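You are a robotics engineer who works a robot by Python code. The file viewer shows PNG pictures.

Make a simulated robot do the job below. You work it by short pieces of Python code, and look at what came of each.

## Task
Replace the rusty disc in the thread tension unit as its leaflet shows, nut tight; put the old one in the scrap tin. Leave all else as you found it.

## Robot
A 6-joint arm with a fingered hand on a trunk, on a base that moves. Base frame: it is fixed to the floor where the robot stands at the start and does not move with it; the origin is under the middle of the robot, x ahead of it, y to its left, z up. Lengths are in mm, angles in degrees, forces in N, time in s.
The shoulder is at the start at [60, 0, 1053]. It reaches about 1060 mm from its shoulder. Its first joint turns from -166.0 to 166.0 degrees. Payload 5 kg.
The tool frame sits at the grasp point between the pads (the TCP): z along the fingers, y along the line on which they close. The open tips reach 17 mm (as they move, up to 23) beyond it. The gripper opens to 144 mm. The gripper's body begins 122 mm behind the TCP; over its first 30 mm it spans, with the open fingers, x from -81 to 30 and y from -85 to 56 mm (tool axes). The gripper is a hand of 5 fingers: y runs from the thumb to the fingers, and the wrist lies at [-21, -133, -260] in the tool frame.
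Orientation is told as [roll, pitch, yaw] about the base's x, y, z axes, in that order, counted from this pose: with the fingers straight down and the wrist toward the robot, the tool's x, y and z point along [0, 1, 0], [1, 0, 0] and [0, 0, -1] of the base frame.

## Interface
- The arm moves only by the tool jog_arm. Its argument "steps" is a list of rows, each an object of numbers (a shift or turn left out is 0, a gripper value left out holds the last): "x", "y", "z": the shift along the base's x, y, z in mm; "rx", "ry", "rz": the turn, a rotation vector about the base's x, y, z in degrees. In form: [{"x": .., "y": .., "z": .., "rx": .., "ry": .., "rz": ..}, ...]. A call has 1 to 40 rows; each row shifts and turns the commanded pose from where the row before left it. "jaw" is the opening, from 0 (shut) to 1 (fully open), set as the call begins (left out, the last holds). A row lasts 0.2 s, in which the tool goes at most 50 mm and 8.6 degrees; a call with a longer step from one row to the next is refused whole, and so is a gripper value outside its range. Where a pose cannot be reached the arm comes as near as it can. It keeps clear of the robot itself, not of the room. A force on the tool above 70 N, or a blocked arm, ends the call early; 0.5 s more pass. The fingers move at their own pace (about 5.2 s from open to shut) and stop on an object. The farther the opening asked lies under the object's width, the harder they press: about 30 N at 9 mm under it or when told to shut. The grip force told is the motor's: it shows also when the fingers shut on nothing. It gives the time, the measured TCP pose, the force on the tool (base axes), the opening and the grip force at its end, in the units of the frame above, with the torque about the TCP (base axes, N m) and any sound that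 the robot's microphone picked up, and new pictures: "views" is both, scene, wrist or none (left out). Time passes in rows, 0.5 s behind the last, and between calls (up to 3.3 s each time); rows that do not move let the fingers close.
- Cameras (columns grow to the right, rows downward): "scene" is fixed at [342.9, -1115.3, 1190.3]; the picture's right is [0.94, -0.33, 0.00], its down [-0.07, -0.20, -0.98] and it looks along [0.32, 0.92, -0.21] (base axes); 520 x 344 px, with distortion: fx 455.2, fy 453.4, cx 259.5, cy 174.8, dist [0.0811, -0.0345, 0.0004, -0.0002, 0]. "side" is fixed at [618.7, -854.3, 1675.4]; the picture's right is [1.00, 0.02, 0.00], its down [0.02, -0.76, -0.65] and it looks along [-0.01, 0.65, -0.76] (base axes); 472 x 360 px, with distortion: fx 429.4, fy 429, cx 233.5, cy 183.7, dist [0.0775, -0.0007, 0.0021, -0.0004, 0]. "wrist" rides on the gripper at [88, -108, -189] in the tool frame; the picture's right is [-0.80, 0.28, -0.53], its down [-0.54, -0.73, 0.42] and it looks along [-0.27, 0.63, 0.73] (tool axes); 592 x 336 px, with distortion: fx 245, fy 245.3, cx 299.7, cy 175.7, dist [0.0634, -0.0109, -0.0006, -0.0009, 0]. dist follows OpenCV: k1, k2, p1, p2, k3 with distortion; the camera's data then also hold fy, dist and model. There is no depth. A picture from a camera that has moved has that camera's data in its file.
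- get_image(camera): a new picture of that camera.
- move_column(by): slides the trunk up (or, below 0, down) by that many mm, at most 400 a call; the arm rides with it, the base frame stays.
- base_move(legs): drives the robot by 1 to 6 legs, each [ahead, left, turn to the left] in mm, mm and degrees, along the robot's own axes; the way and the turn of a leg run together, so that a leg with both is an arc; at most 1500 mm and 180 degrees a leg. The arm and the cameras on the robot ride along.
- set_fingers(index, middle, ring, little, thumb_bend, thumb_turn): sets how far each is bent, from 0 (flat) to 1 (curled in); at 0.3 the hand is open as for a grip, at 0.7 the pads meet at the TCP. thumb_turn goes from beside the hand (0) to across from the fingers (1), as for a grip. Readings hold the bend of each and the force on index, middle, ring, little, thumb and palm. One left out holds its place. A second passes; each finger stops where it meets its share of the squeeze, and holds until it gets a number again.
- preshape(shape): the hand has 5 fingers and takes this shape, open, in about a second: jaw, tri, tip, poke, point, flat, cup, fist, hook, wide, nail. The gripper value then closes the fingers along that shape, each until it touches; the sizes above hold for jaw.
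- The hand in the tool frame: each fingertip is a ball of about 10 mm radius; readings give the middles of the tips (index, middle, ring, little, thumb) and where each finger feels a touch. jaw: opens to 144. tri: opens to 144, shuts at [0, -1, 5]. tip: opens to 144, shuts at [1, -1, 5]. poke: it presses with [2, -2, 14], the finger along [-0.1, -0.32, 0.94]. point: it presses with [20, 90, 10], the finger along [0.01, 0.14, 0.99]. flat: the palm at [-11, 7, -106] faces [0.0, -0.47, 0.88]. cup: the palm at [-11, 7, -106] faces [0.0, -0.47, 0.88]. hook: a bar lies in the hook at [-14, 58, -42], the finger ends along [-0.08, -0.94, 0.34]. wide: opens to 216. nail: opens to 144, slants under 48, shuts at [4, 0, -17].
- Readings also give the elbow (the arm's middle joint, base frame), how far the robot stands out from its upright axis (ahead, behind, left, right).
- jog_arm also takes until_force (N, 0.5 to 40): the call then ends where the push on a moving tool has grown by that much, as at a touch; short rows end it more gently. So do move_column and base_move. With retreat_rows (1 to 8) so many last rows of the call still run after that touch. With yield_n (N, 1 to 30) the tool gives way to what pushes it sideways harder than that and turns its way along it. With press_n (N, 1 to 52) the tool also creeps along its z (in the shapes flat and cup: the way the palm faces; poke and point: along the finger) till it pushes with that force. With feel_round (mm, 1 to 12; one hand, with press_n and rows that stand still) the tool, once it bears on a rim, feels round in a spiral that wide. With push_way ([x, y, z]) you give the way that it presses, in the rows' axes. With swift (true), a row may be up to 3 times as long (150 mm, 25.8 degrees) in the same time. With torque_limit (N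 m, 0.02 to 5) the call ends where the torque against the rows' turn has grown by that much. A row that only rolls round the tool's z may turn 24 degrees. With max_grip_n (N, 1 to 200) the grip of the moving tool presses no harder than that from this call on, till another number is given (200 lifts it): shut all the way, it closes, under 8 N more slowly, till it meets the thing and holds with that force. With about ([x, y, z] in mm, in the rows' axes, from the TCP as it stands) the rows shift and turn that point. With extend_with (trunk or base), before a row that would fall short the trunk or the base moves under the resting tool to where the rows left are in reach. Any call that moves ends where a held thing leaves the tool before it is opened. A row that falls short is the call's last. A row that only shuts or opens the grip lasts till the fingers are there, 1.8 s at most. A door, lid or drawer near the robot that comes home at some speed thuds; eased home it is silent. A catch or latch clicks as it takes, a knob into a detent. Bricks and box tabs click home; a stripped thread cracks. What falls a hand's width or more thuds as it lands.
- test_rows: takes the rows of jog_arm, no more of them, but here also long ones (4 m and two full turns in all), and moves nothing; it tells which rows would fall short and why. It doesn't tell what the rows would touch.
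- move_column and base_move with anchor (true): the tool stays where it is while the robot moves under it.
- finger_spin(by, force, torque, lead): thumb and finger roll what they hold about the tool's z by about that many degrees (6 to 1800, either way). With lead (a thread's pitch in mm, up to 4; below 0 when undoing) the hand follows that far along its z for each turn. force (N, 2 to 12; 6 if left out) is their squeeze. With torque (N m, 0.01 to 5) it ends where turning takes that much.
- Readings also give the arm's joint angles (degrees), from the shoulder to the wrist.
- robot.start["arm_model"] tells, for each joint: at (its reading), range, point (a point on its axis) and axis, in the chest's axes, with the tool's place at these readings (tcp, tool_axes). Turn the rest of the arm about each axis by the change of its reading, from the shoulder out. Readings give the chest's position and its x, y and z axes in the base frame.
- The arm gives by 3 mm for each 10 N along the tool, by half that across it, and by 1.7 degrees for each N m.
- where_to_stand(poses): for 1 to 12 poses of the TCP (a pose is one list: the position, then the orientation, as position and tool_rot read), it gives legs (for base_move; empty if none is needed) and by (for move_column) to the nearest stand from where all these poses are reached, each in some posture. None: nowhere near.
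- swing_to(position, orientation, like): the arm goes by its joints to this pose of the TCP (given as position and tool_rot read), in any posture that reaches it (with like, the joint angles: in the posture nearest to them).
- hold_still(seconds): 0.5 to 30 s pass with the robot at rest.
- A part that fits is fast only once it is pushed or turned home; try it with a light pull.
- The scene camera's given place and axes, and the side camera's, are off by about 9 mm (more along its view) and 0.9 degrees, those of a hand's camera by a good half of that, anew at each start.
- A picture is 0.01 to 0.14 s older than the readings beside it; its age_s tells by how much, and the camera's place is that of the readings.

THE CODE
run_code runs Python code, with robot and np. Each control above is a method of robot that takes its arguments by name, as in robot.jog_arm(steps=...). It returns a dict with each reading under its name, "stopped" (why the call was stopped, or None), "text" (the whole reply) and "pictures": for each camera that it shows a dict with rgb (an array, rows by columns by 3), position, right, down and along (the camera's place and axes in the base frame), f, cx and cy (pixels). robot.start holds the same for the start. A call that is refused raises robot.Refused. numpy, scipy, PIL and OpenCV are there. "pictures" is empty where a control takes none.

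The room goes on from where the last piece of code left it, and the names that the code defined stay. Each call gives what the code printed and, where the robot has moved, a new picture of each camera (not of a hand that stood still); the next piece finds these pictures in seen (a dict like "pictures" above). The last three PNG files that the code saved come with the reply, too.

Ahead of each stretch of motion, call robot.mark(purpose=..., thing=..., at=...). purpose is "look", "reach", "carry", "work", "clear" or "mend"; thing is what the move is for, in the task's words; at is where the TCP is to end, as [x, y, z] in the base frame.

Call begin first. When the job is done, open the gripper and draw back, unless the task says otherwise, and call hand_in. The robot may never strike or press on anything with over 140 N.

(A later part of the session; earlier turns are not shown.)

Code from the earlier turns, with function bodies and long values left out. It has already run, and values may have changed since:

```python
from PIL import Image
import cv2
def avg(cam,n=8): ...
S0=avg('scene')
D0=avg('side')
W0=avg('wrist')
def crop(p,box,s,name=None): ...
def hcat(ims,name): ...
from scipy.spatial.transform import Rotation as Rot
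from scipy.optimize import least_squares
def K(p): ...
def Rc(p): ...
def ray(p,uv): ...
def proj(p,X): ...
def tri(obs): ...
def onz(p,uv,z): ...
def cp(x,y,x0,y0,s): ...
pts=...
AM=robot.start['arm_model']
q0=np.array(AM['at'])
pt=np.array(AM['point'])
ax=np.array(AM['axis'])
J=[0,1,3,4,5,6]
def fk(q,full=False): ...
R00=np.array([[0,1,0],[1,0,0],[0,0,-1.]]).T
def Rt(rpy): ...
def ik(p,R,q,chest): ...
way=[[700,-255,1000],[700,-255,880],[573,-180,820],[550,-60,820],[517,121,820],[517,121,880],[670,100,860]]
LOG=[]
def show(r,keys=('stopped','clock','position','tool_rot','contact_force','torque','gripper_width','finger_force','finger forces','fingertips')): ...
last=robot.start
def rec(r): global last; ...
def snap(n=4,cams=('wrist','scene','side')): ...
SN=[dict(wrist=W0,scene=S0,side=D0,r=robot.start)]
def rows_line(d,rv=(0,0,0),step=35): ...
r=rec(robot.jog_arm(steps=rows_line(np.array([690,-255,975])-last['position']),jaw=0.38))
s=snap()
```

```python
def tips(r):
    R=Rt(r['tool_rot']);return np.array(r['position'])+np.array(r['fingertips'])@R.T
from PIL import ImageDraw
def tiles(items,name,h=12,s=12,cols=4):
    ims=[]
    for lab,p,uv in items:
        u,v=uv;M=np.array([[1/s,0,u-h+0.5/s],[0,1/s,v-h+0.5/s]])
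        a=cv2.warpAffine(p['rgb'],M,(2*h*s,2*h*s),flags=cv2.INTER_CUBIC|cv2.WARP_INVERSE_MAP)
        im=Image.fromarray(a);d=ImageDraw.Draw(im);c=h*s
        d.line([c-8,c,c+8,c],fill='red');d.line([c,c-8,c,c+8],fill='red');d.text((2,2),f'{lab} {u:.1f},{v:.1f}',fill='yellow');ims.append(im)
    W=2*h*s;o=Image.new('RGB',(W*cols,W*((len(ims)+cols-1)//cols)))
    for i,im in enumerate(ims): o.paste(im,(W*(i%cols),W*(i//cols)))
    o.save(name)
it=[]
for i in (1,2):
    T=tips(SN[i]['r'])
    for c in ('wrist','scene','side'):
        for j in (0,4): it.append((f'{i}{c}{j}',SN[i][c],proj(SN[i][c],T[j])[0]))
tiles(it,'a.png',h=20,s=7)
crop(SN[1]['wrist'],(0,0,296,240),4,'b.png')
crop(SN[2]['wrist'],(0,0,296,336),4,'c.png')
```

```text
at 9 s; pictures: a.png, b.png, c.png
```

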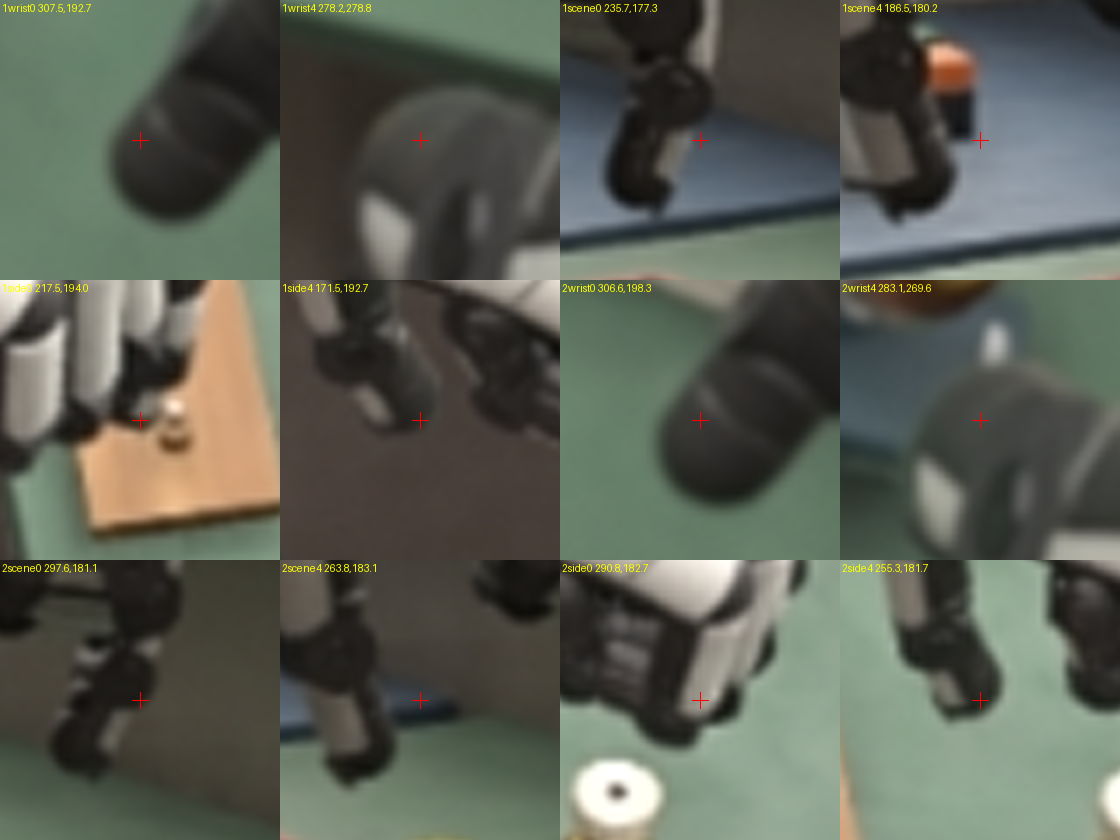

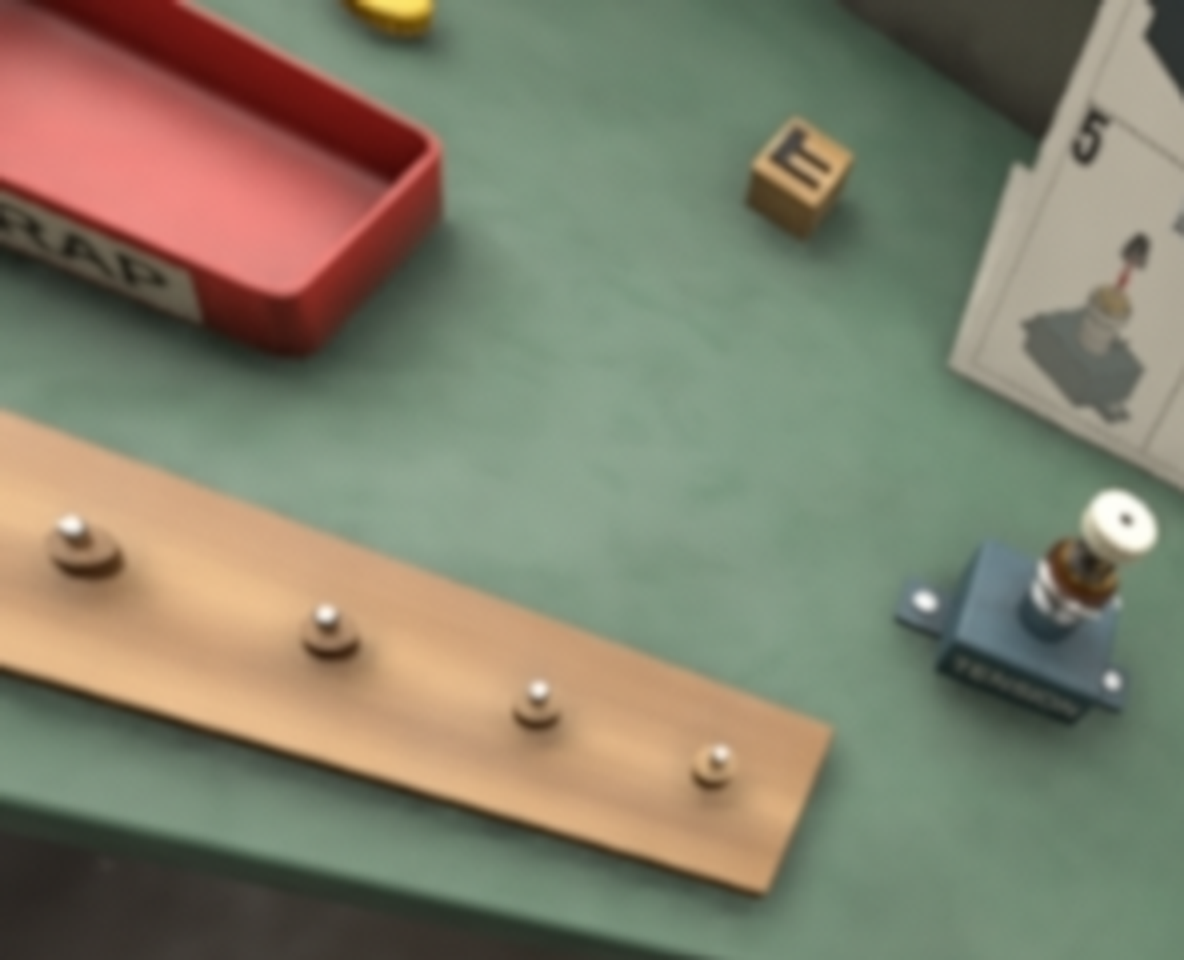

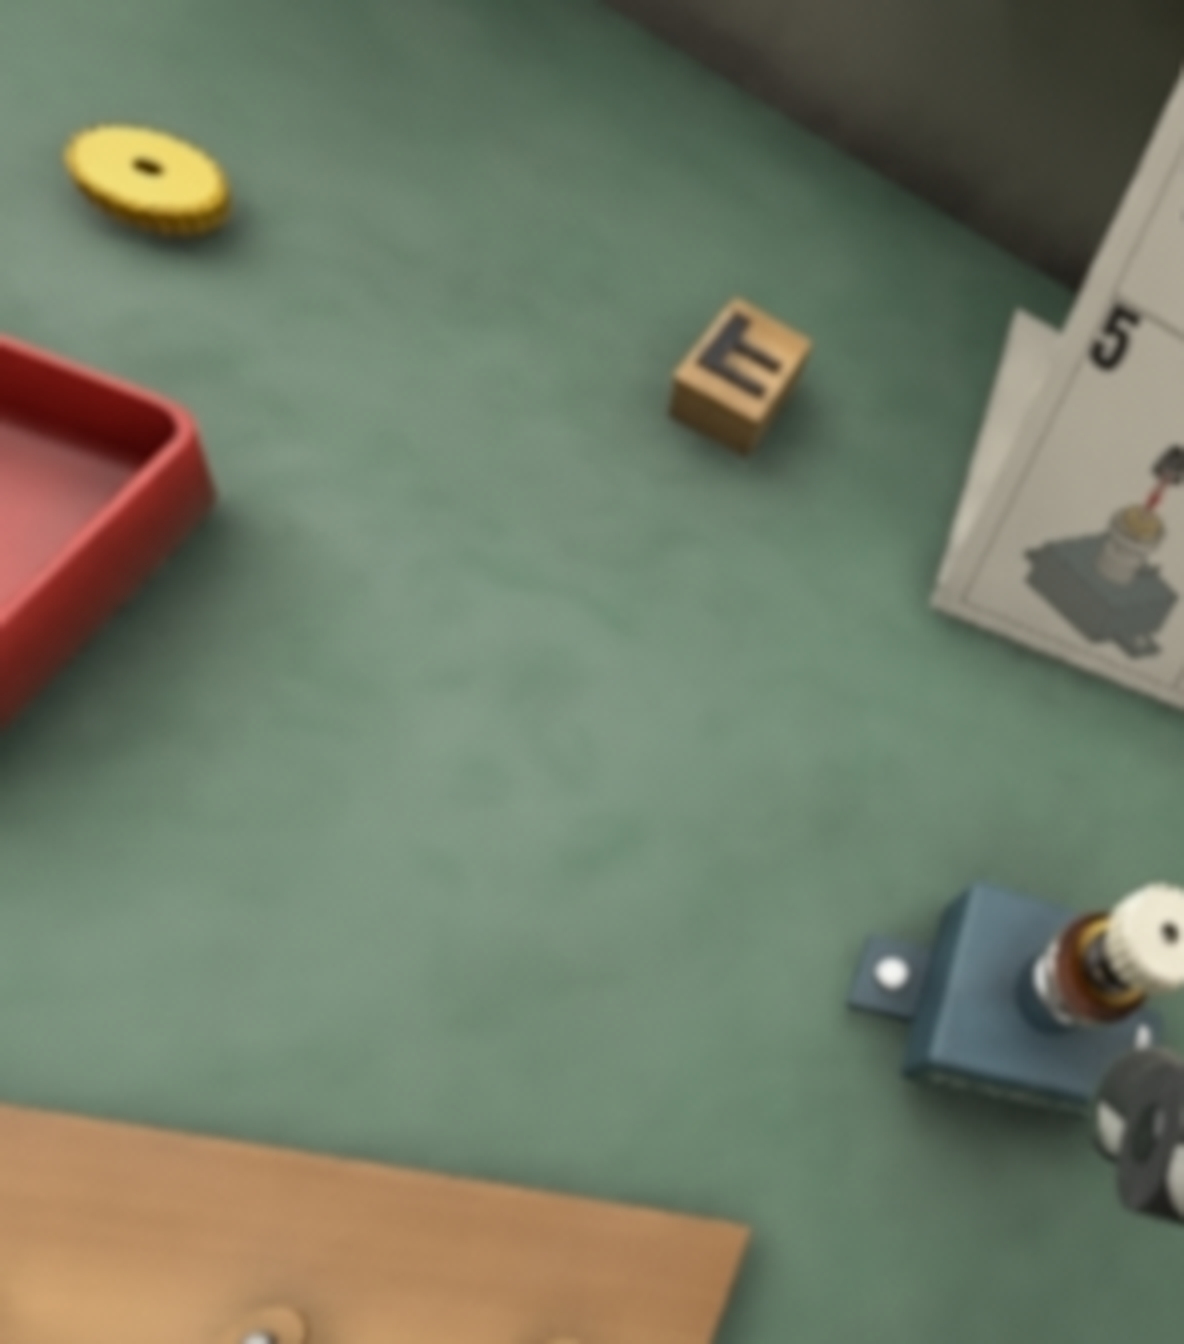

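```python
OB={}  # name -> list of (cam, snapindex, uv, sigma)
def add(n,c,i,uv,sg=0.4): OB.setdefault(n,[]).append((c,i,np.array(uv,float),sg))
for k,o in pts.items():
    if k in('peg6base',):continue
    for p,uv in o: add(k,'scene' if p is S0 else 'side' if p is D0 else 'wrist',0,uv,0.3 if k in('nut','screw') else 0.7)
add('nut','wrist',1,cp(714,248,210,105,10),0.25);add('nut','wrist',2,cp(579,504,220,170,8),0.25)
add('screw','wrist',1,cp(680,652,210,105,10));add('screw2','wrist',1,cp(213,452,210,105,10));add('screw2','wrist',2,cp(26,584,220,170,8));add('screw2','wrist',0,cp(197,311,200,0,5))
add('boxc3','wrist',1,cp(287,540,210,105,10),0.7);add('boxc3','wrist',2,cp(100,758,220,170,8),0.7)
add('bc3','wrist',1,cp(835,731,0,0,4),.5);add('bc3','wrist',2,cp(752,1227,0,0,4),.5);add('bc2','wrist',1,cp(766,893,0,0,4),.6);add('bc2','wrist',0,cp(970,488,20,0,5),.6)
add('yellow','wrist',2,cp(148,166,0,0,4),.5)
add('leafBL','wrist',1,cp(948,367,0,0,4),.7);add('leafBL','wrist',2,cp(930,604,0,0,4),.7)
for n,a,b,c in [(3,(433,72),(71,526),cp(332,475,186,106,12)),(4,(619,180),(326,616),cp(246,128,196,150,12)),(5,(784,273),(539,690),cp(284,312,196,150,12)),(6,(931,360),(721,755),cp(324,512,196,150,12))]:
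    add(f'tip{n}','wrist',0,cp(*a,20,0,5));add(f'tip{n}','wrist',1,cp(*b,0,0,4));add(f'tip{n}','side',0,c)
add('tip5','wrist',2,cp(258,1344,0,0,4),1.0)
add('tip3','scene',0,cp(424,245,152,200,12),0.6)
add('cubeA','wrist',1,cp(800,116,0,0,4),.7);add('cubeA','wrist',2,cp(737,296,0,0,4),.7)
add('cubeB','wrist',1,cp(855,157,0,0,4),.7);add('cubeB','wrist',2,cp(813,342,0,0,4),.7)
FT=[]
def ft(i,c,j,base,px,sg): FT.append((c,i,j,np.array(base)+(np.array(px)%280-140)/7,sg))
ft(1,'wrist',0,(307.5,192.7),(170,162),0.6);ft(2,'wrist',0,(306.6,198.3),(721,443),0.6)
ft(1,'wrist',4,(278.2,278.8),(450,180),2.5);ft(2,'wrist',4,(283.1,269.6),(1005,455),2.5)
ft(1,'scene',0,(235.7,177.3),(640,175),0.6);ft(1,'scene',4,(186.5,180.2),(919,177),0.6)
ft(2,'scene',0,(297.6,181.1),(83,741),0.6);ft(2,'scene',4,(263.8,183.1),(362,747),0.6)
ft(1,'side',4,(171.5,192.7),(402,398),1);ft(2,'side',4,(255.3,181.7),(968,686),1);ft(2,'side',0,(290.8,182.7),(672,690),3)
def cam(c,i,x=None,p=None):
    x=CAL if x is None else x
    p=dict(SN[i][c] if p is None else p);k={'scene':0,'side':6,'wrist':12}[c]
    R=Rc(p);pos=np.array(p['position'])+R.T@x[k:k+3];R=Rot.from_rotvec(np.radians(x[k+3:k+6])).as_matrix()@R
    if c=='wrist' and i is not None and 18+6*i+6<=len(x):
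        e=x[18+6*i:24+6*i];Re=Rot.from_rotvec(np.radians(e[3:])).as_matrix();tc=np.array(SN[i]['r']['position'])
        pos=tc+Re@(pos-tc)+e[:3];R=R@Re.T
    p['position']=pos;p['right'],p['down'],p['along']=R;return p
def fproj(p,X):
    Xc=(np.atleast_2d(X)-p['position'])@Rc(p).T;x=Xc[:,0]/Xc[:,2];y=Xc[:,1]/Xc[:,2];k1,k2,p1,p2,k3=p['dist'];r2=x*x+y*y
    g=1+k1*r2+k2*r2*r2
    return np.c_[p['f']*(x*g+2*p1*x*y+p2*(r2+2*x*x))+p['cx'],p['fy']*(y*g+p1*(r2+2*y*y)+2*p2*x*y)+p['cy']]
EXTRA=lambda X:[]
def BA(verbose=True):
    global CAL,PT
    names=list(OB);nc=18+6*len(SN)
    X0=[tri([(SN[i][c],uv) for c,i,uv,_ in OB[n]])[0] for n in names]
    sig=np.r_[[6,6,10,.7,.7,.7]*2,[4,4,5,.4,.4,.4],[.4,.4,.4,.06,.06,.06]*len(SN)]
    TT={i:tips(SN[i]['r']) for c,i,j,uv,sg in FT}
    def f(x,pr=False):
        cs={}
        def C(c,i):
            if (c,i) not in cs: cs[c,i]=cam(c,i,x[:nc])
            return cs[c,i]
        res=[x[:nc]/sig];X=dict(zip(names,x[nc:].reshape(-1,3)))
        for n in names:
            e=[(fproj(C(c,i),X[n])[0]-uv) for c,i,uv,sg in OB[n]]
            res+=[a/o[3] for a,o in zip(e,OB[n])]
            if pr: print(n,X[n].round(1),SD[n].round(1),np.array(e).round(1).tolist())
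        for c,i,j,uv,sg in FT:
            e=fproj(C(c,i),TT[i][j])[0]-uv;res.append(e/sg)
            if pr: print('tip',c,i,j,e.round(1))
        res.append(np.array(EXTRA(X)))
        return np.concatenate(res)
    s=least_squares(f,np.r_[np.zeros(nc),np.ravel(X0)],loss='soft_l1',f_scale=2)
    sd=np.sqrt(np.diag(np.linalg.inv(s.jac.T@s.jac)));SD=dict(zip(names,sd[nc:].reshape(-1,3)))
    CAL=s.x[:nc];PT=dict(zip(names,s.x[nc:].reshape(-1,3)))
    if verbose: f(s.x,True)
    print(CAL.reshape(-1,6),s.cost)
EXTRA=lambda X:[(X['tip3'][2]-X['tip6'][2])/.3,(X['tip4'][2]-X['tip6'][2])/.3,(X['tip5'][2]-X['tip6'][2])/.3,(X['bc1'][2]-X['bc2'][2])/.5,(X['bc3'][2]-X['bc2'][2])/.5,(X['screw'][2]-X['screw2'][2])/.3,(X['leafBL'][2]-X['leafBR'][2])/.5]
BA()
```

```text
nut [ 710.6 -264.   929. ] [0.6 0.6 0.8] [[0.1, -0.1], [-0.0, 0.0], [-0.0, 0.1], [0.0, -0.1], [-0.0, 0.0]]
screw [ 721.5 -309.1  827.1] [0.9 0.9 1.1] [[-0.1, 0.1], [-0.1, -0.1], [0.4, -0.0], [-0.2, -0.3]]
boxc1 [ 689.5 -304.7  851.1] [1.5 2.9 2.4] [[-0.3, -0.1], [0.3, 0.2]]
boxc2 [ 746.8 -290.2  850.9] [1.7 2.9 2.5] [[0.1, 0.0], [-0.1, -0.1]]
boxc3 [ 675.5 -236.6  850.3] [0.9 0.9 1.5] [[0.1, -0.1], [0.2, -0.3], [0.1, 0.5], [-0.1, -0.1]]
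peg2base [539.6  20.9 834.5] [1.8 5.1 3.2] [[0.0, 0.0], [-0.0, -0.0]]
newdisc [529.5  75.8 845.2] [1.9 5.6 3.4] [[-0.2, -0.1], [0.2, 0.1]]
bc1 [489.8 104.2 828.5] [2.  3.8 1.2] [[-0.1, 0.0], [0.1, 0.0]]
bc2 [ 555.  -230.4  828.5] [1.  1.  1.1] [[-0.2, -0.3], [-0.6, 0.3], [0.0, -0.5], [0.1, 0.3]]
bc3 [ 622.6 -217.5  828.5] [0.8 0.8 1.1] [[0.2, 0.1], [-0.1, 0.1], [0.2, 0.6], [-0.2, -0.5], [0.1, 0.1]]
yellow [810.   89.  834.8] [2.2 2.7 3. ] [[0.0, -0.0], [0.2, -0.4], [-0.0, 0.1]]
leafBL [ 838.  -161.4  823.8] [1.5 1.2 1.7] [[0.2, -0.2], [-0.1, -0.5], [-0.5, 0.2], [0.1, -0.1], [0.4, 0.2]]
leafBR [ 940.1 -569.7  823.9] [2.2 1.7 1.7] [[0.0, -0.0], [0.1, 0.1], [-0.6, 0.2]]
leafTL [ 983.2 -124.  1087.1] [2.8 4.2 2.6] [[-0.2, -0.0], [0.1, 0.1]]
screw2 [ 700.6 -217.7  827.1] [0.9 0.8 1.1] [[0.0, 0.0], [-0.2, -0.1], [0.2, 0.1]]
tip3 [550.9 -29.9 848.5] [1.  1.2 1.1] [[-0.1, -0.1], [0.0, 0.1], [0.0, 0.2], [0.0, 0.2]]
tip4 [561.1 -84.4 848.5] [1.  1.  1.1] [[-0.1, -0.1], [0.1, 0.1], [0.0, -0.1]]
tip5 [ 571.9 -138.2  848.5] [0.9 0.9 1.1] [[-0.2, 0.0], [0.1, -0.1], [0.1, 0.1], [-0.1, 0.4]]
tip6 [ 581.9 -192.7  848.5] [0.9 0.8 1.1] [[-0.0, -0.2], [0.0, -0.0], [-0.1, 0.2]]
cubeA [896.  -39.4 846.3] [8.4 3.7 7.7] [[-0.6, -0.2], [0.5, 0.1]]
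cubeB [902.5 -67.6 843. ] [8.4 3.  7.6] [[-0.1, -0.0], [0.1, 0.0]]
tip wrist 1 0 [-0.5  0.3]
tip wrist 2 0 [ 0.5 -0.3]
tip wrist 1 4 [-0.   1.1]
tip wrist 2 4 [0.2 0.8]
tip scene 1 0 [0.1 0.6]
tip scene 1 4 [ 0.1 -0. ]
tip scene 2 0 [-0.2  0.3]
tip scene 2 4 [ 0.  -0.8]
tip side 1 4 [0.7 0.1]
tip side 2 4 [-0.1 -0.7]
tip side 2 0 [ 2.1 -1. ]
[[ 5.61 -0.79 -2.26 -0.7  -0.69  0.48]
 [-0.86  1.57  0.26  0.26 -0.3   0.23]
 [-2.22 -2.11  5.14 -0.17  0.28 -0.3 ]
 [-0.11 -0.08 -0.02  0.    0.02 -0.01]
 [ 0.23  0.33 -0.04  0.02 -0.03  0.02]
 [-0.09 -0.21  0.03 -0.01  0.01 -0.01]] 16.239635081131254
at 9 s; pictures: none, as the robot has not moved
```

```python
def rect(p,c,z0,z1,w=25,s=10,grid=True):
    c=np.array(c[:2],float);d=c-p['position'][:2];d/=np.linalg.norm(d);u=np.array([d[1],-d[0]])
    a=(np.arange(int(2*w*s))+.5)/s-w;z=z1-(np.arange(int((z1-z0)*s))+.5)/s
    A,Z=np.meshgrid(a,z);X=np.c_[c[0]+A.ravel()*u[0],c[1]+A.ravel()*u[1],Z.ravel()]
    uv=fproj(p,X).reshape(*A.shape,2).astype(np.float32)
    im=Image.fromarray(cv2.remap(p['rgb'],uv[...,0],uv[...,1],cv2.INTER_LANCZOS4));dr=ImageDraw.Draw(im)
    if grid:
        for zz in range(int(np.ceil(z0/5)*5),int(z1),5):
            y=(z1-zz)*s;dr.line([0,y,30,y],fill='yellow');dr.line([im.width-30,y,im.width,y],fill='yellow');dr.text((32,y-5),str(zz),fill='yellow');dr.line([w*s-3,y,w*s+3,y],fill='red')
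        for aa in range(-int(w/5)*5,int(w),5): dr.line([(aa+w)*s,0,(aa+w)*s,15],fill='yellow')
    return im
def circ(p,cs,box,s):
    im=crop(p,box,s);d=ImageDraw.Draw(im);t=np.linspace(0,2*np.pi,40)
    for (x,y,z,r) in cs:
        uv=(fproj(p,np.c_[x+r*np.cos(t),y+r*np.sin(t),z+0*t])+.5-box[:2])*s
        for a in uv: d.ellipse([a[0]-1,a[1]-1,a[0]+1,a[1]+1],fill='red')
    return im
U=PT['nut'].copy()
hcat([rect(cam('scene',0),U,845,940,w=20),rect(cam('wrist',0),U,845,940,w=20),rect(cam('wrist',1),U,845,940,w=20)],'a.png')
cs=[(U[0],U[1],927.5,14),(U[0],U[1],917,14),(U[0],U[1],893,16),(U[0],U[1],851,13)]
hcat([circ(cam('wrist',2),cs,(250,215,310,265),12),circ(cam('scene',0),cs,(268,200,298,250),12),circ(cam('side',0),cs,(264,184,294,234),12)],'b.png')
hcat([rect(cam('scene',0),PT['tip6'],815,860,w=20),rect(cam('wrist',0),PT['tip5'],815,860,w=20),rect(cam('scene',0),PT['newdisc'],815,860,w=20)],'c.png')
```

```text
at 9 s; pictures: a.png, b.png, c.png
```

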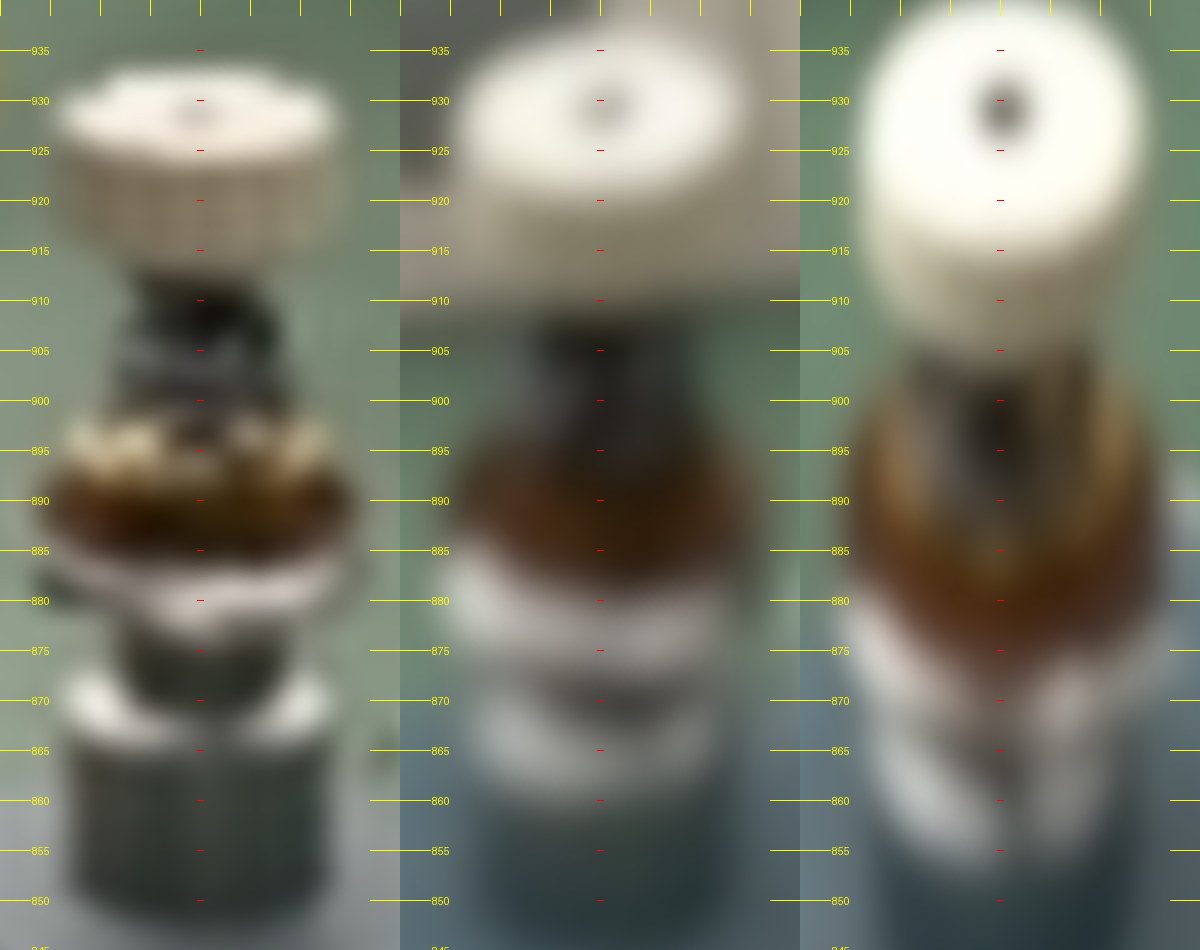

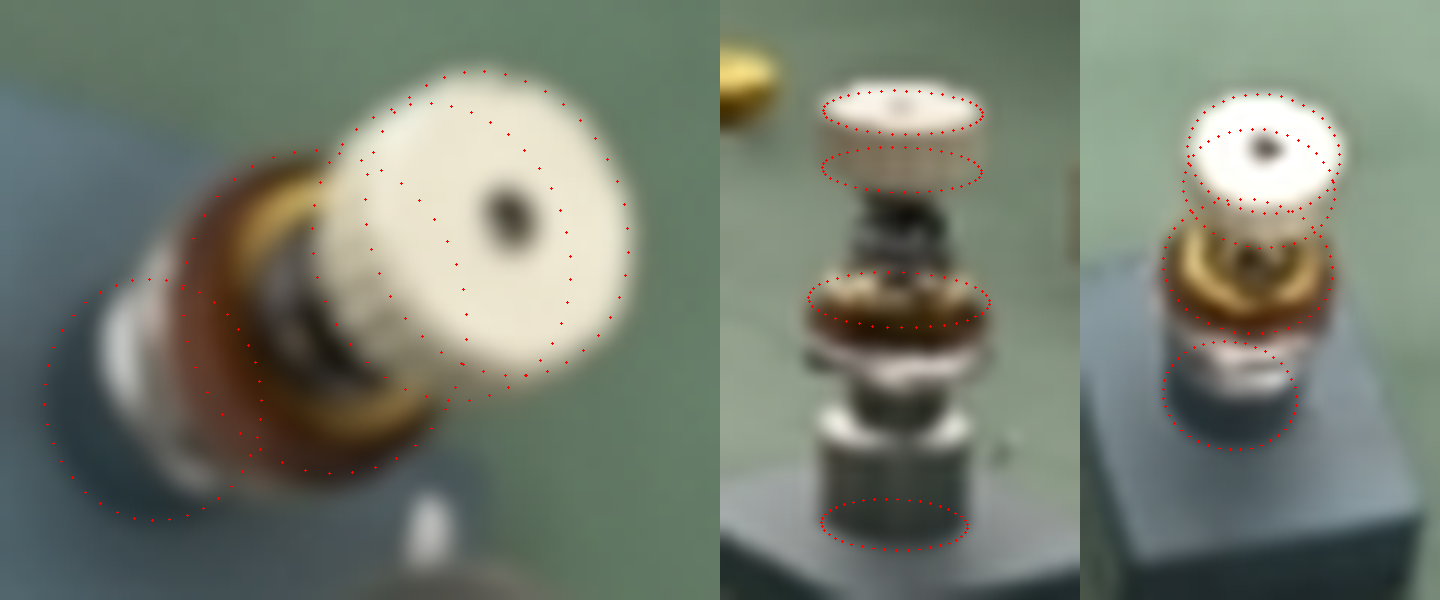

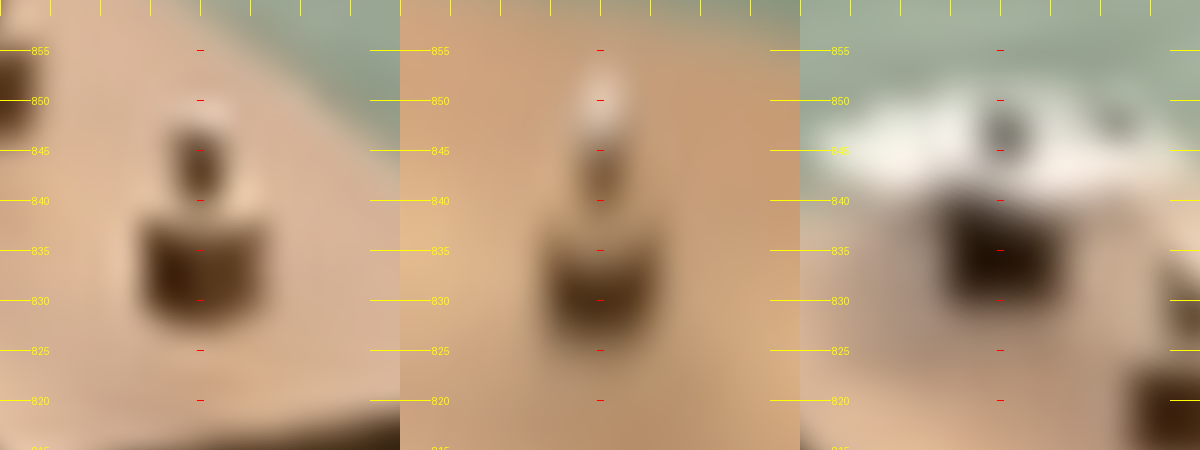

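```python
def go(p,rot=None,step=35,**kw):
    d=np.array(p,float)-last['position'];rv=(0,0,0)
    if rot is not None: rv=np.degrees(Rot.from_matrix(Rt(rot)@Rt(last['tool_rot']).T).as_rotvec())
    r=rec(robot.jog_arm(steps=rows_line(d,rv,step),**kw));show(r);return r
robot.mark(purpose='reach',thing='nut',at=[711.6,-264,926.5])
r=go([711.6,-264,926.5],rot=[0,0,0],step=15,jaw=0.28)
s=snap()
hcat([crop(s['wrist'],(260,180,350,280),8),rect(cam('scene',3),U,870,960,w=45,s=8)],'a.png')
print(fproj(cam('wrist',3),U))
```

```text
stopped: None; clock: 10.4; position: [710.8, -264.4, 925.1]; tool_rot: [0.0, -0.3, -0.1]; contact_force: [0.2, 0.2, 0.3]; torque: [-0.02, 0.03, 0.01]; gripper_width: 37.1; finger_force: 0.0; finger forces: [0.0, 0.1, 0.1, 0.0, 0.1, 0.0]; fingertips: [[0.0, 28.9, 6.7], [-11.5, -5.6, -67.3], [-35.0, -10.0, -77.6], [-51.7, -11.9, -88.0], [0.6, -30.2, 4.9]]
[[304.88 230.73]]
at 10 s; pictures: scene, wrist, side, a.png
```

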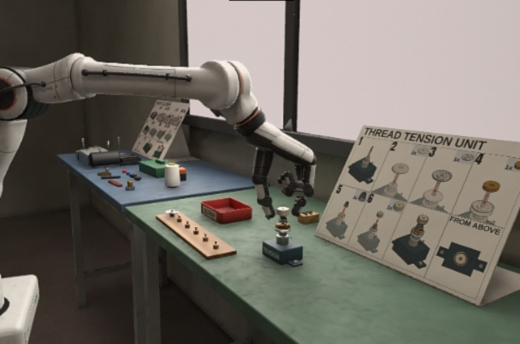

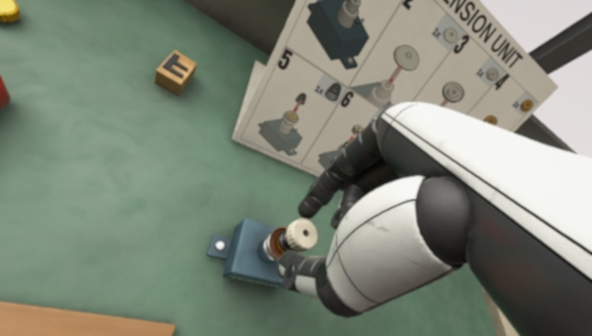

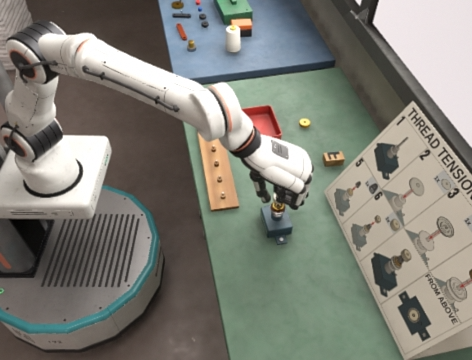

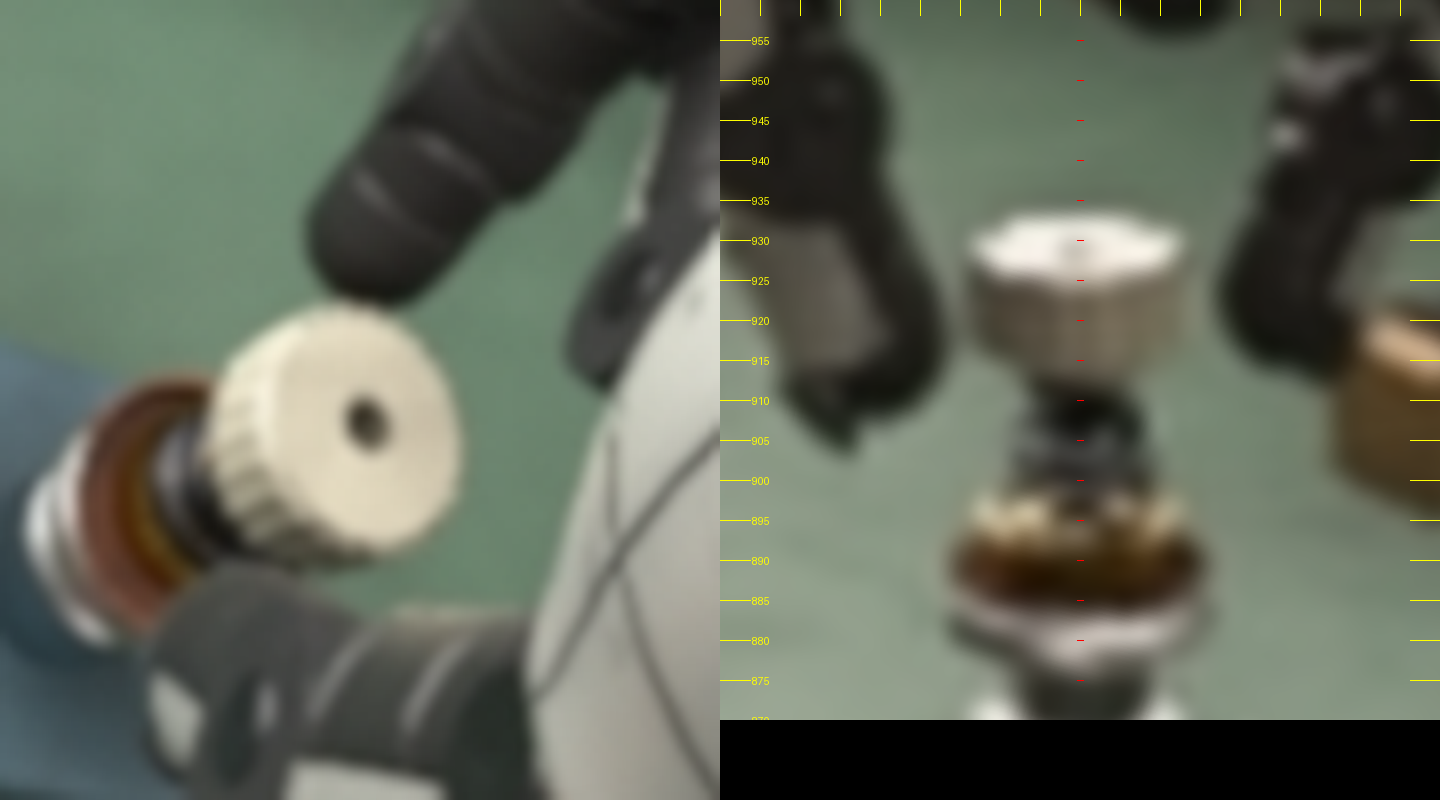

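```python
def check(i,names,name='a.png',c='wrist',h=10,s=14):
    p=cam(c,i);it=[(n,p,fproj(p,PT[n])[0]) for n in names]
    T=tips(SN[i]['r']);it.append(('idx',p,fproj(p,T[0])[0]));tiles(it,name,h=h,s=s);return {a:c for a,b,c in it}
pr=check(3,['nut','screw2','boxc3','bc3','leafBL','cubeA','cubeB'])
for i in range(4):
    p=SN[i]['wrist'];r=SN[i]['r'];R=Rt(r['tool_rot'])
    print(R.T@(p['position']-r['position']),(Rc(p)@R).round(4).ravel()*100)
    a,b=fk(np.array(r['joint angles']));Ch=np.array(r['chest axes']).T
    print('fk',Ch@a+r['chest position']-r['position'],np.degrees(Rot.from_matrix(Ch@b@R.T).as_rotvec()))
```

```text
[  86.84 -109.05 -187.45] [-79.55  28.58 -53.44 -54.41 -72.5   42.25 -26.66  62.69  73.2 ]
fk [-1.72  0.97  0.09] [ 0.03 -0.   -0.03]
[  85.84 -107.58 -188.46] [-79.61  28.53 -53.37 -54.36 -72.47  42.34 -26.61  62.72  73.19]
fk [0.97 0.08 1.38] [ 0.02 -0.03 -0.  ]
[  86.23 -107.28 -187.09] [-79.65  28.4  -53.38 -54.24 -72.58  42.32 -26.72  62.65  73.21]
fk [ 0.83 -1.08 -0.15] [-0.04 -0.05 -0.11]
[  86.81 -107.57 -188.07] [-79.59  28.57 -53.39 -54.32 -72.63  42.12 -26.74  62.51  73.32]
fk [ 1.01 -0.57  0.25] [-0.06  0.14 -0.01]
at 10 s; pictures: a.png
```

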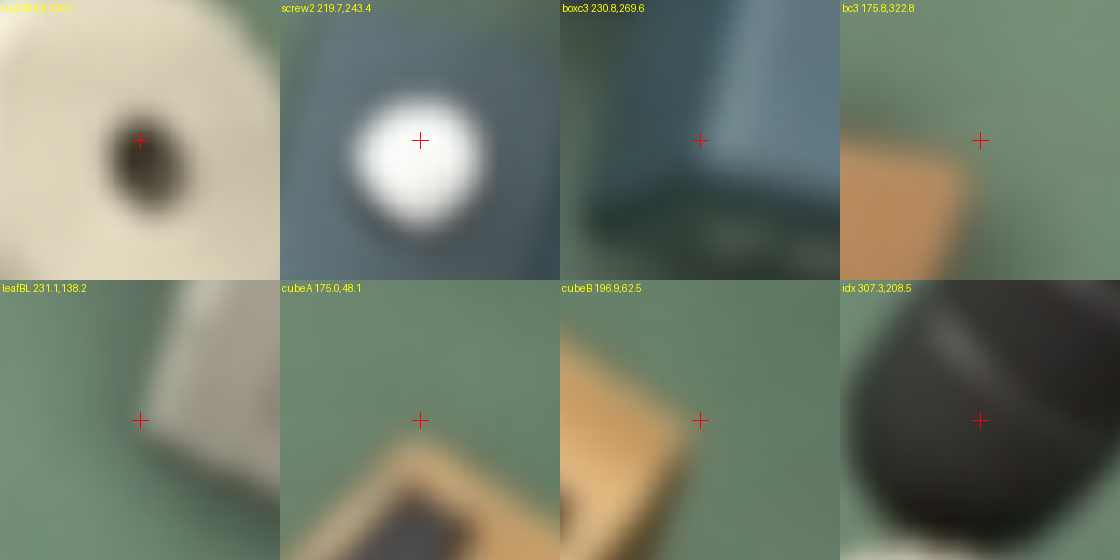

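```python
def addt(i,pr,n,px,sg=0.5,c='wrist',s=14):
    uv=pr[n]+(np.array(px)%280-140)/s
    if n=='idx': FT.append((c,i,0,uv,sg))
    else: add(n,c,i,uv,sg)
for n,px,sg in [('nut',(148,164),.25),('screw2',(418,161),.3),('boxc3',(703,165),.7),('bc3',(978,162),.5),('leafBL',(138,430),.7),('cubeA',(417,420),.7),('cubeB',(700,424),.7),('idx',(985,420),.7)]: addt(3,pr,n,px,sg)
CT=np.array([86.6,-107.8,-188.0]);CR=Rot.from_matrix(np.array([-79.6,28.52,-53.39,-54.33,-72.55,42.26,-26.68,62.64,73.23]).reshape(3,3)/100).as_matrix()
def fuse(s):
    r=s['r'];p=s['wrist']
    if 'raw' in s: return
    s['raw']=(r,dict(p))
    R1=Rt(r['tool_rot']);a,b=fk(np.array(r['joint angles']));Ch=np.array(r['chest axes']).T
    R2=Rc(p).T@CR;R=Rot.from_matrix([R1,R2,Ch@b]).mean().as_matrix()
    t=0.4*np.array(r['position'])+0.35*(p['position']-R@CT)+0.25*(Ch@a+r['chest position'])
    r=dict(r);r['position']=t;r['tool_rot']=Rot.from_matrix(R@R00.T).as_euler('xyz',degrees=True);s['r']=r
    p=dict(p);p['position']=t+R@CT;p['right'],p['down'],p['along']=CR@R.T;s['wrist']=p
for s in SN: fuse(s);print(s['r']['position'],s['r']['tool_rot'])
BA()
for i in range(4): print(SN[i]['r']['position']+CAL[18+6*i:21+6*i])
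```

```text
[ 277.54 -411.87 1038.83] [ 0.1  -0.01 -0.09]
[ 529.76 -314.52 1010.52] [ 0.11  0.08 -0.09]
[ 692.29 -254.24  975.97] [ 0.09  0.27 -0.05]
[ 711.04 -264.51  925.15] [-0.03 -0.22 -0.11]
nut [ 710.5 -264.7  929.1] [0.6 0.5 0.8] [[0.0, -0.1], [-0.1, 0.0], [-0.0, 0.1], [0.1, -0.0], [-0.0, 0.2], [-0.1, -0.2]]
screw [ 721.3 -309.8  827.4] [0.8 0.8 1. ] [[-0.1, 0.1], [-0.1, -0.1], [0.4, -0.0], [-0.2, -0.3]]
boxc1 [ 689.4 -305.4  851.3] [1.5 2.8 2.4] [[-0.3, -0.1], [0.3, 0.2]]
boxc2 [ 746.6 -290.9  851.1] [1.7 2.9 2.5] [[0.1, 0.0], [-0.1, -0.1]]
boxc3 [ 675.3 -237.4  850.7] [0.8 0.7 1.4] [[0.1, -0.1], [0.1, -0.3], [0.2, 0.6], [-0.1, 0.0], [-0.1, -0.2]]
peg2base [540.   19.6 834.8] [1.8 5.  3.2] [[0.0, 0.0], [-0.0, -0.0]]
newdisc [530.   74.4 845.5] [1.9 5.5 3.4] [[-0.1, -0.1], [0.2, 0.1]]
bc1 [490.4 102.7 828.8] [1.9 3.8 1.2] [[-0.1, 0.0], [0.1, 0.0]]
bc2 [ 555.3 -231.1  828.8] [1.  0.9 1.1] [[-0.2, -0.2], [-0.6, 0.3], [0.0, -0.4], [0.1, 0.3]]
bc3 [ 622.8 -218.3  828.8] [0.7 0.7 1.1] [[0.2, 0.2], [-0.0, 0.1], [0.2, 0.6], [-0.2, -0.5], [0.1, 0.0], [-0.0, 0.1]]
yellow [809.9  87.7 834.4] [2.2 2.6 2.9] [[0.0, 0.0], [0.2, -0.4], [-0.0, 0.1]]
leafBL [ 837.7 -162.4  823.8] [1.4 0.9 1.6] [[0.2, -0.2], [-0.2, -0.6], [-0.6, 0.2], [0.1, -0.2], [0.3, 0.3], [0.1, -0.0]]
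leafBR [ 939.4 -569.9  823.9] [2.2 1.6 1.6] [[0.0, -0.0], [0.1, 0.1], [-0.6, 0.3]]
leafTL [ 983.  -124.9 1086.4] [2.8 4.1 2.5] [[-0.3, -0.1], [0.2, 0.1]]
screw2 [ 700.3 -218.6  827.4] [0.7 0.6 1. ] [[0.0, 0.1], [-0.2, 0.1], [0.1, 0.2], [0.1, -0.1]]
tip3 [551.3 -31.2 848.8] [1.  1.1 1.1] [[-0.0, -0.2], [-0.0, 0.1], [0.0, 0.2], [0.1, 0.3]]
tip4 [561.4 -85.5 848.7] [0.9 0.9 1.1] [[-0.1, -0.1], [0.1, 0.1], [0.0, -0.1]]
tip5 [ 572.1 -139.2  848.8] [0.8 0.8 1.1] [[-0.2, 0.0], [0.1, -0.1], [0.1, 0.1], [-0.1, 0.3]]
tip6 [ 582.1 -193.5  848.8] [0.9 0.8 1.1] [[-0.0, -0.2], [0.0, 0.0], [-0.1, 0.2]]
cubeA [895.4 -40.6 846.6] [7.8 3.5 7.2] [[-0.7, -0.5], [0.4, 0.1], [0.1, 0.3]]
cubeB [902.9 -68.5 842.2] [8.1 2.9 7.3] [[-0.2, -0.1], [0.2, -0.0], [0.0, 0.1]]
tip wrist 1 0 [-0.2  0. ]
tip wrist 2 0 [ 0.4 -0.5]
tip wrist 1 4 [0.3 1.4]
tip wrist 2 4 [-0.   0.5]
tip scene 1 0 [0.1 0.5]
tip scene 1 4 [ 0.  -0.1]
tip scene 2 0 [-0.   0.4]
tip scene 2 4 [ 0.1 -0.7]
tip side 1 4 [ 0.7 -0. ]
tip side 2 4 [ 0.1 -0.6]
tip side 2 0 [ 2.3 -1. ]
tip wrist 3 0 [-0.3  0.6]
[[ 5.43 -2.09 -0.99 -0.61 -0.72  0.4 ]
 [-0.64  1.17  1.7   0.31 -0.29  0.16]
 [-2.22 -2.34  6.32 -0.12  0.24 -0.27]
 [-0.09  0.02  0.02  0.02  0.02  0.  ]
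 [ 0.26  0.03  0.13  0.01 -0.04  0.02]
 [-0.48 -0.43 -0.05 -0.02  0.02 -0.01]
 [ 0.3   0.38 -0.12 -0.01  0.   -0.01]] 18.81935038929271
[ 277.45 -411.85 1038.86]
[ 530.02 -314.49 1010.65]
[ 691.81 -254.68  975.91]
[ 711.34 -264.12  925.03]
at 10 s; pictures: none, as the robot has not moved
```

```python
def jog(rows,**kw):
    r=rec(robot.jog_arm(steps=rows,**kw));show(r);return r
Z=dict(x=0)
robot.mark(purpose='reach',thing='nut',at=[711.2,-264.8,927.5])
r=jog([dict(y=-0.7,z=2.5)]+[Z]*6,jaw=0,max_grip_n=6);print(r['text'])
s=snap();fuse(s)
hcat([crop(s['wrist'],(260,180,350,280),8),rect(cam('scene',len(SN)-1),U,870,960,w=45,s=8)],'a.png')
```

```text
stopped: None; clock: 13.0; position: [711.6, -265.7, 929.6]; tool_rot: [-0.1, -0.3, -0.1]; contact_force: [-0.2, -1.6, 0.6]; torque: [-0.02, 0.04, -0.02]; gripper_width: 23.5; finger_force: 6.3; finger forces: [4.8, 0.0, 0.0, 0.0, 5.0, 0.0]; fingertips: [[1.1, 20.2, 5.9], [-11.6, -3.8, -82.4], [-35.2, -6.3, -92.3], [-52.0, -7.4, -99.9], [0.4, -22.9, 3.7]]
clock: 13.0
position: [711.6, -265.7, 929.6]
tool_rot: [-0.1, -0.3, -0.1]
contact_force: [-0.2, -1.6, 0.6]
mean force: [0.25, -0.43, 0.09]
torque: [-0.02, 0.04, -0.02]
gripper_width: 23.5
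finger_force: 6.3
shape: tip
bend: [0.64, 1.0, 1.0, 1.0, 0.63, 1.0]
finger forces: [4.8, 0.0, 0.0, 0.0, 5.0, 0.0]
fingertips: [[1.1, 20.2, 5.9], [-11.6, -3.8, -82.4], [-35.2, -6.3, -92.3], [-52.0, -7.4, -99.9], [0.4, -22.9, 3.7]]
touch: [[1.7, 12.9, 6.1], -, -, -, [-1.8, -14.1, 3.8]]
joint angles: [29.0, 23.7, 0.0, 68.0, 2.5, 66.2, -53.5]
elbow: [215.4, -84.4, 1160.4]
joints allow a turn about the tool's z of: [110.0, -40.0]
trunk travel left (down, up): [-262.0, 328.0]
robot x, y, heading: [-2.7, -0.6, 0.2]
stands out: [772.0, 319.0, 319.0, 354.0]
chest position: [1.1, 0.2, 852.1]
chest axes: [[1.0, 0.0, -0.0013], [0.0, 1.0, 0.0005], [0.0013, -0.0005, 1.0]]
at 13 s; pictures: scene, wrist, side, a.png
```

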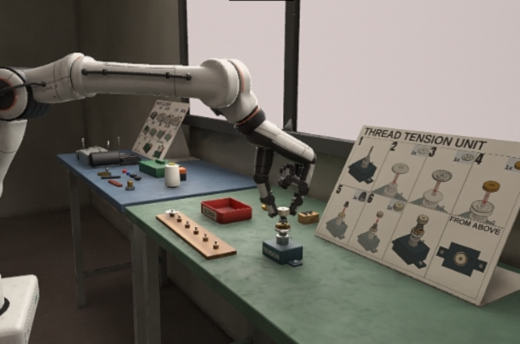

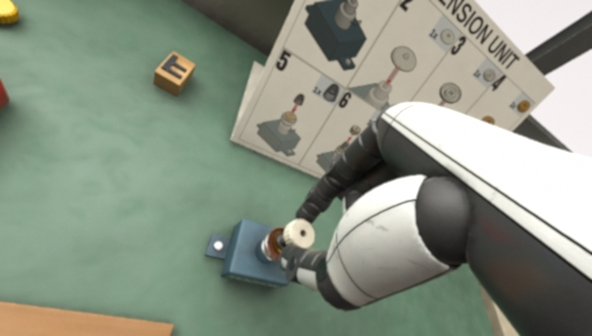

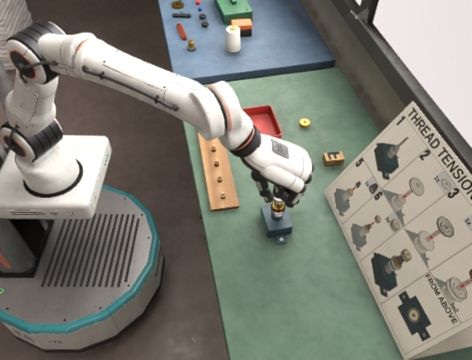

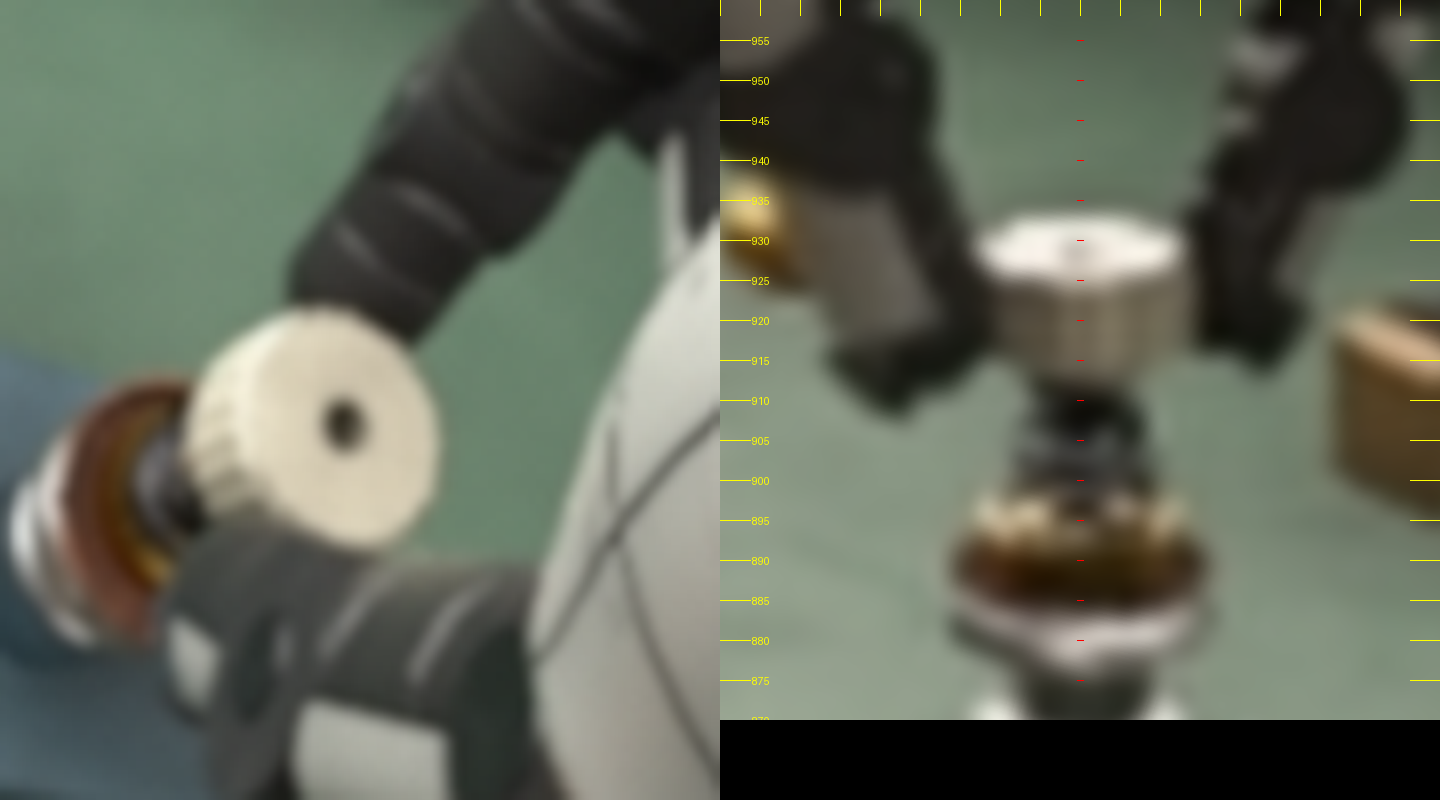

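```python
print(SN[-1]['r']['position'])
def view(c=None,z0=870,z1=960,box=(255,180,345,280)):
    s=snap();fuse(s);i=len(SN)-1;print('snap',i,'fused',s['r']['position'],s['r']['tool_rot'])
    hcat([crop(s['wrist'],box,8),rect(cam('scene',i),U if c is None else c,z0,z1,w=45,s=8)],'a.png');return s
robot.mark(purpose='work',thing='nut',at=[711.2,-264.8,935])
r=rec(robot.finger_spin(by=-720,lead=-1.0,force=8));print(r['text'])
s=view()
```

```text
[ 710.98 -265.18  928.24]
clock: 74.2
position: [710.8, -264.1, 930.7]
tool_rot: [-1.0, 0.2, 20.6]
contact_force: [0.0, 0.2, 0.0]
mean force: [-0.07, 0.42, -0.42]
torque: [0.02, -0.02, -0.01]
gripper_width: 31.0
finger_force: 0.0
shape: tip
bend: [0.6, 0.95, 0.96, 0.98, 0.62, 1.0]
finger forces: [0.1, 0.0, 0.0, 0.1, 0.0, 0.0]
fingertips: [[-0.3, 27.2, 6.3], [-11.4, -5.7, -72.2], [-35.4, -9.8, -80.1], [-51.8, -11.0, -91.5], [-0.6, -28.6, 5.4]]
joint angles: [31.5, 30.5, 0.0, 57.5, 6.2, 82.1, -81.1]
elbow: [244.0, -112.1, 1138.5]
trunk travel left (down, up): [-263.0, 327.0]
robot x, y, heading: [-2.7, -0.6, 0.2]
stands out: [778.0, 319.0, 319.0, 382.0]
chest position: [1.1, 0.2, 852.1]
chest axes: [[1.0, 0.0, -0.0013], [0.0, 1.0, 0.0005], [0.0013, -0.0005, 1.0]]
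fingers rolled: -380.0
strokes: 6
snap 5 fused [ 710.44 -263.67  929.57] [-1.08  0.15 20.61]
at 74 s; pictures: scene, wrist, side, a.png
```

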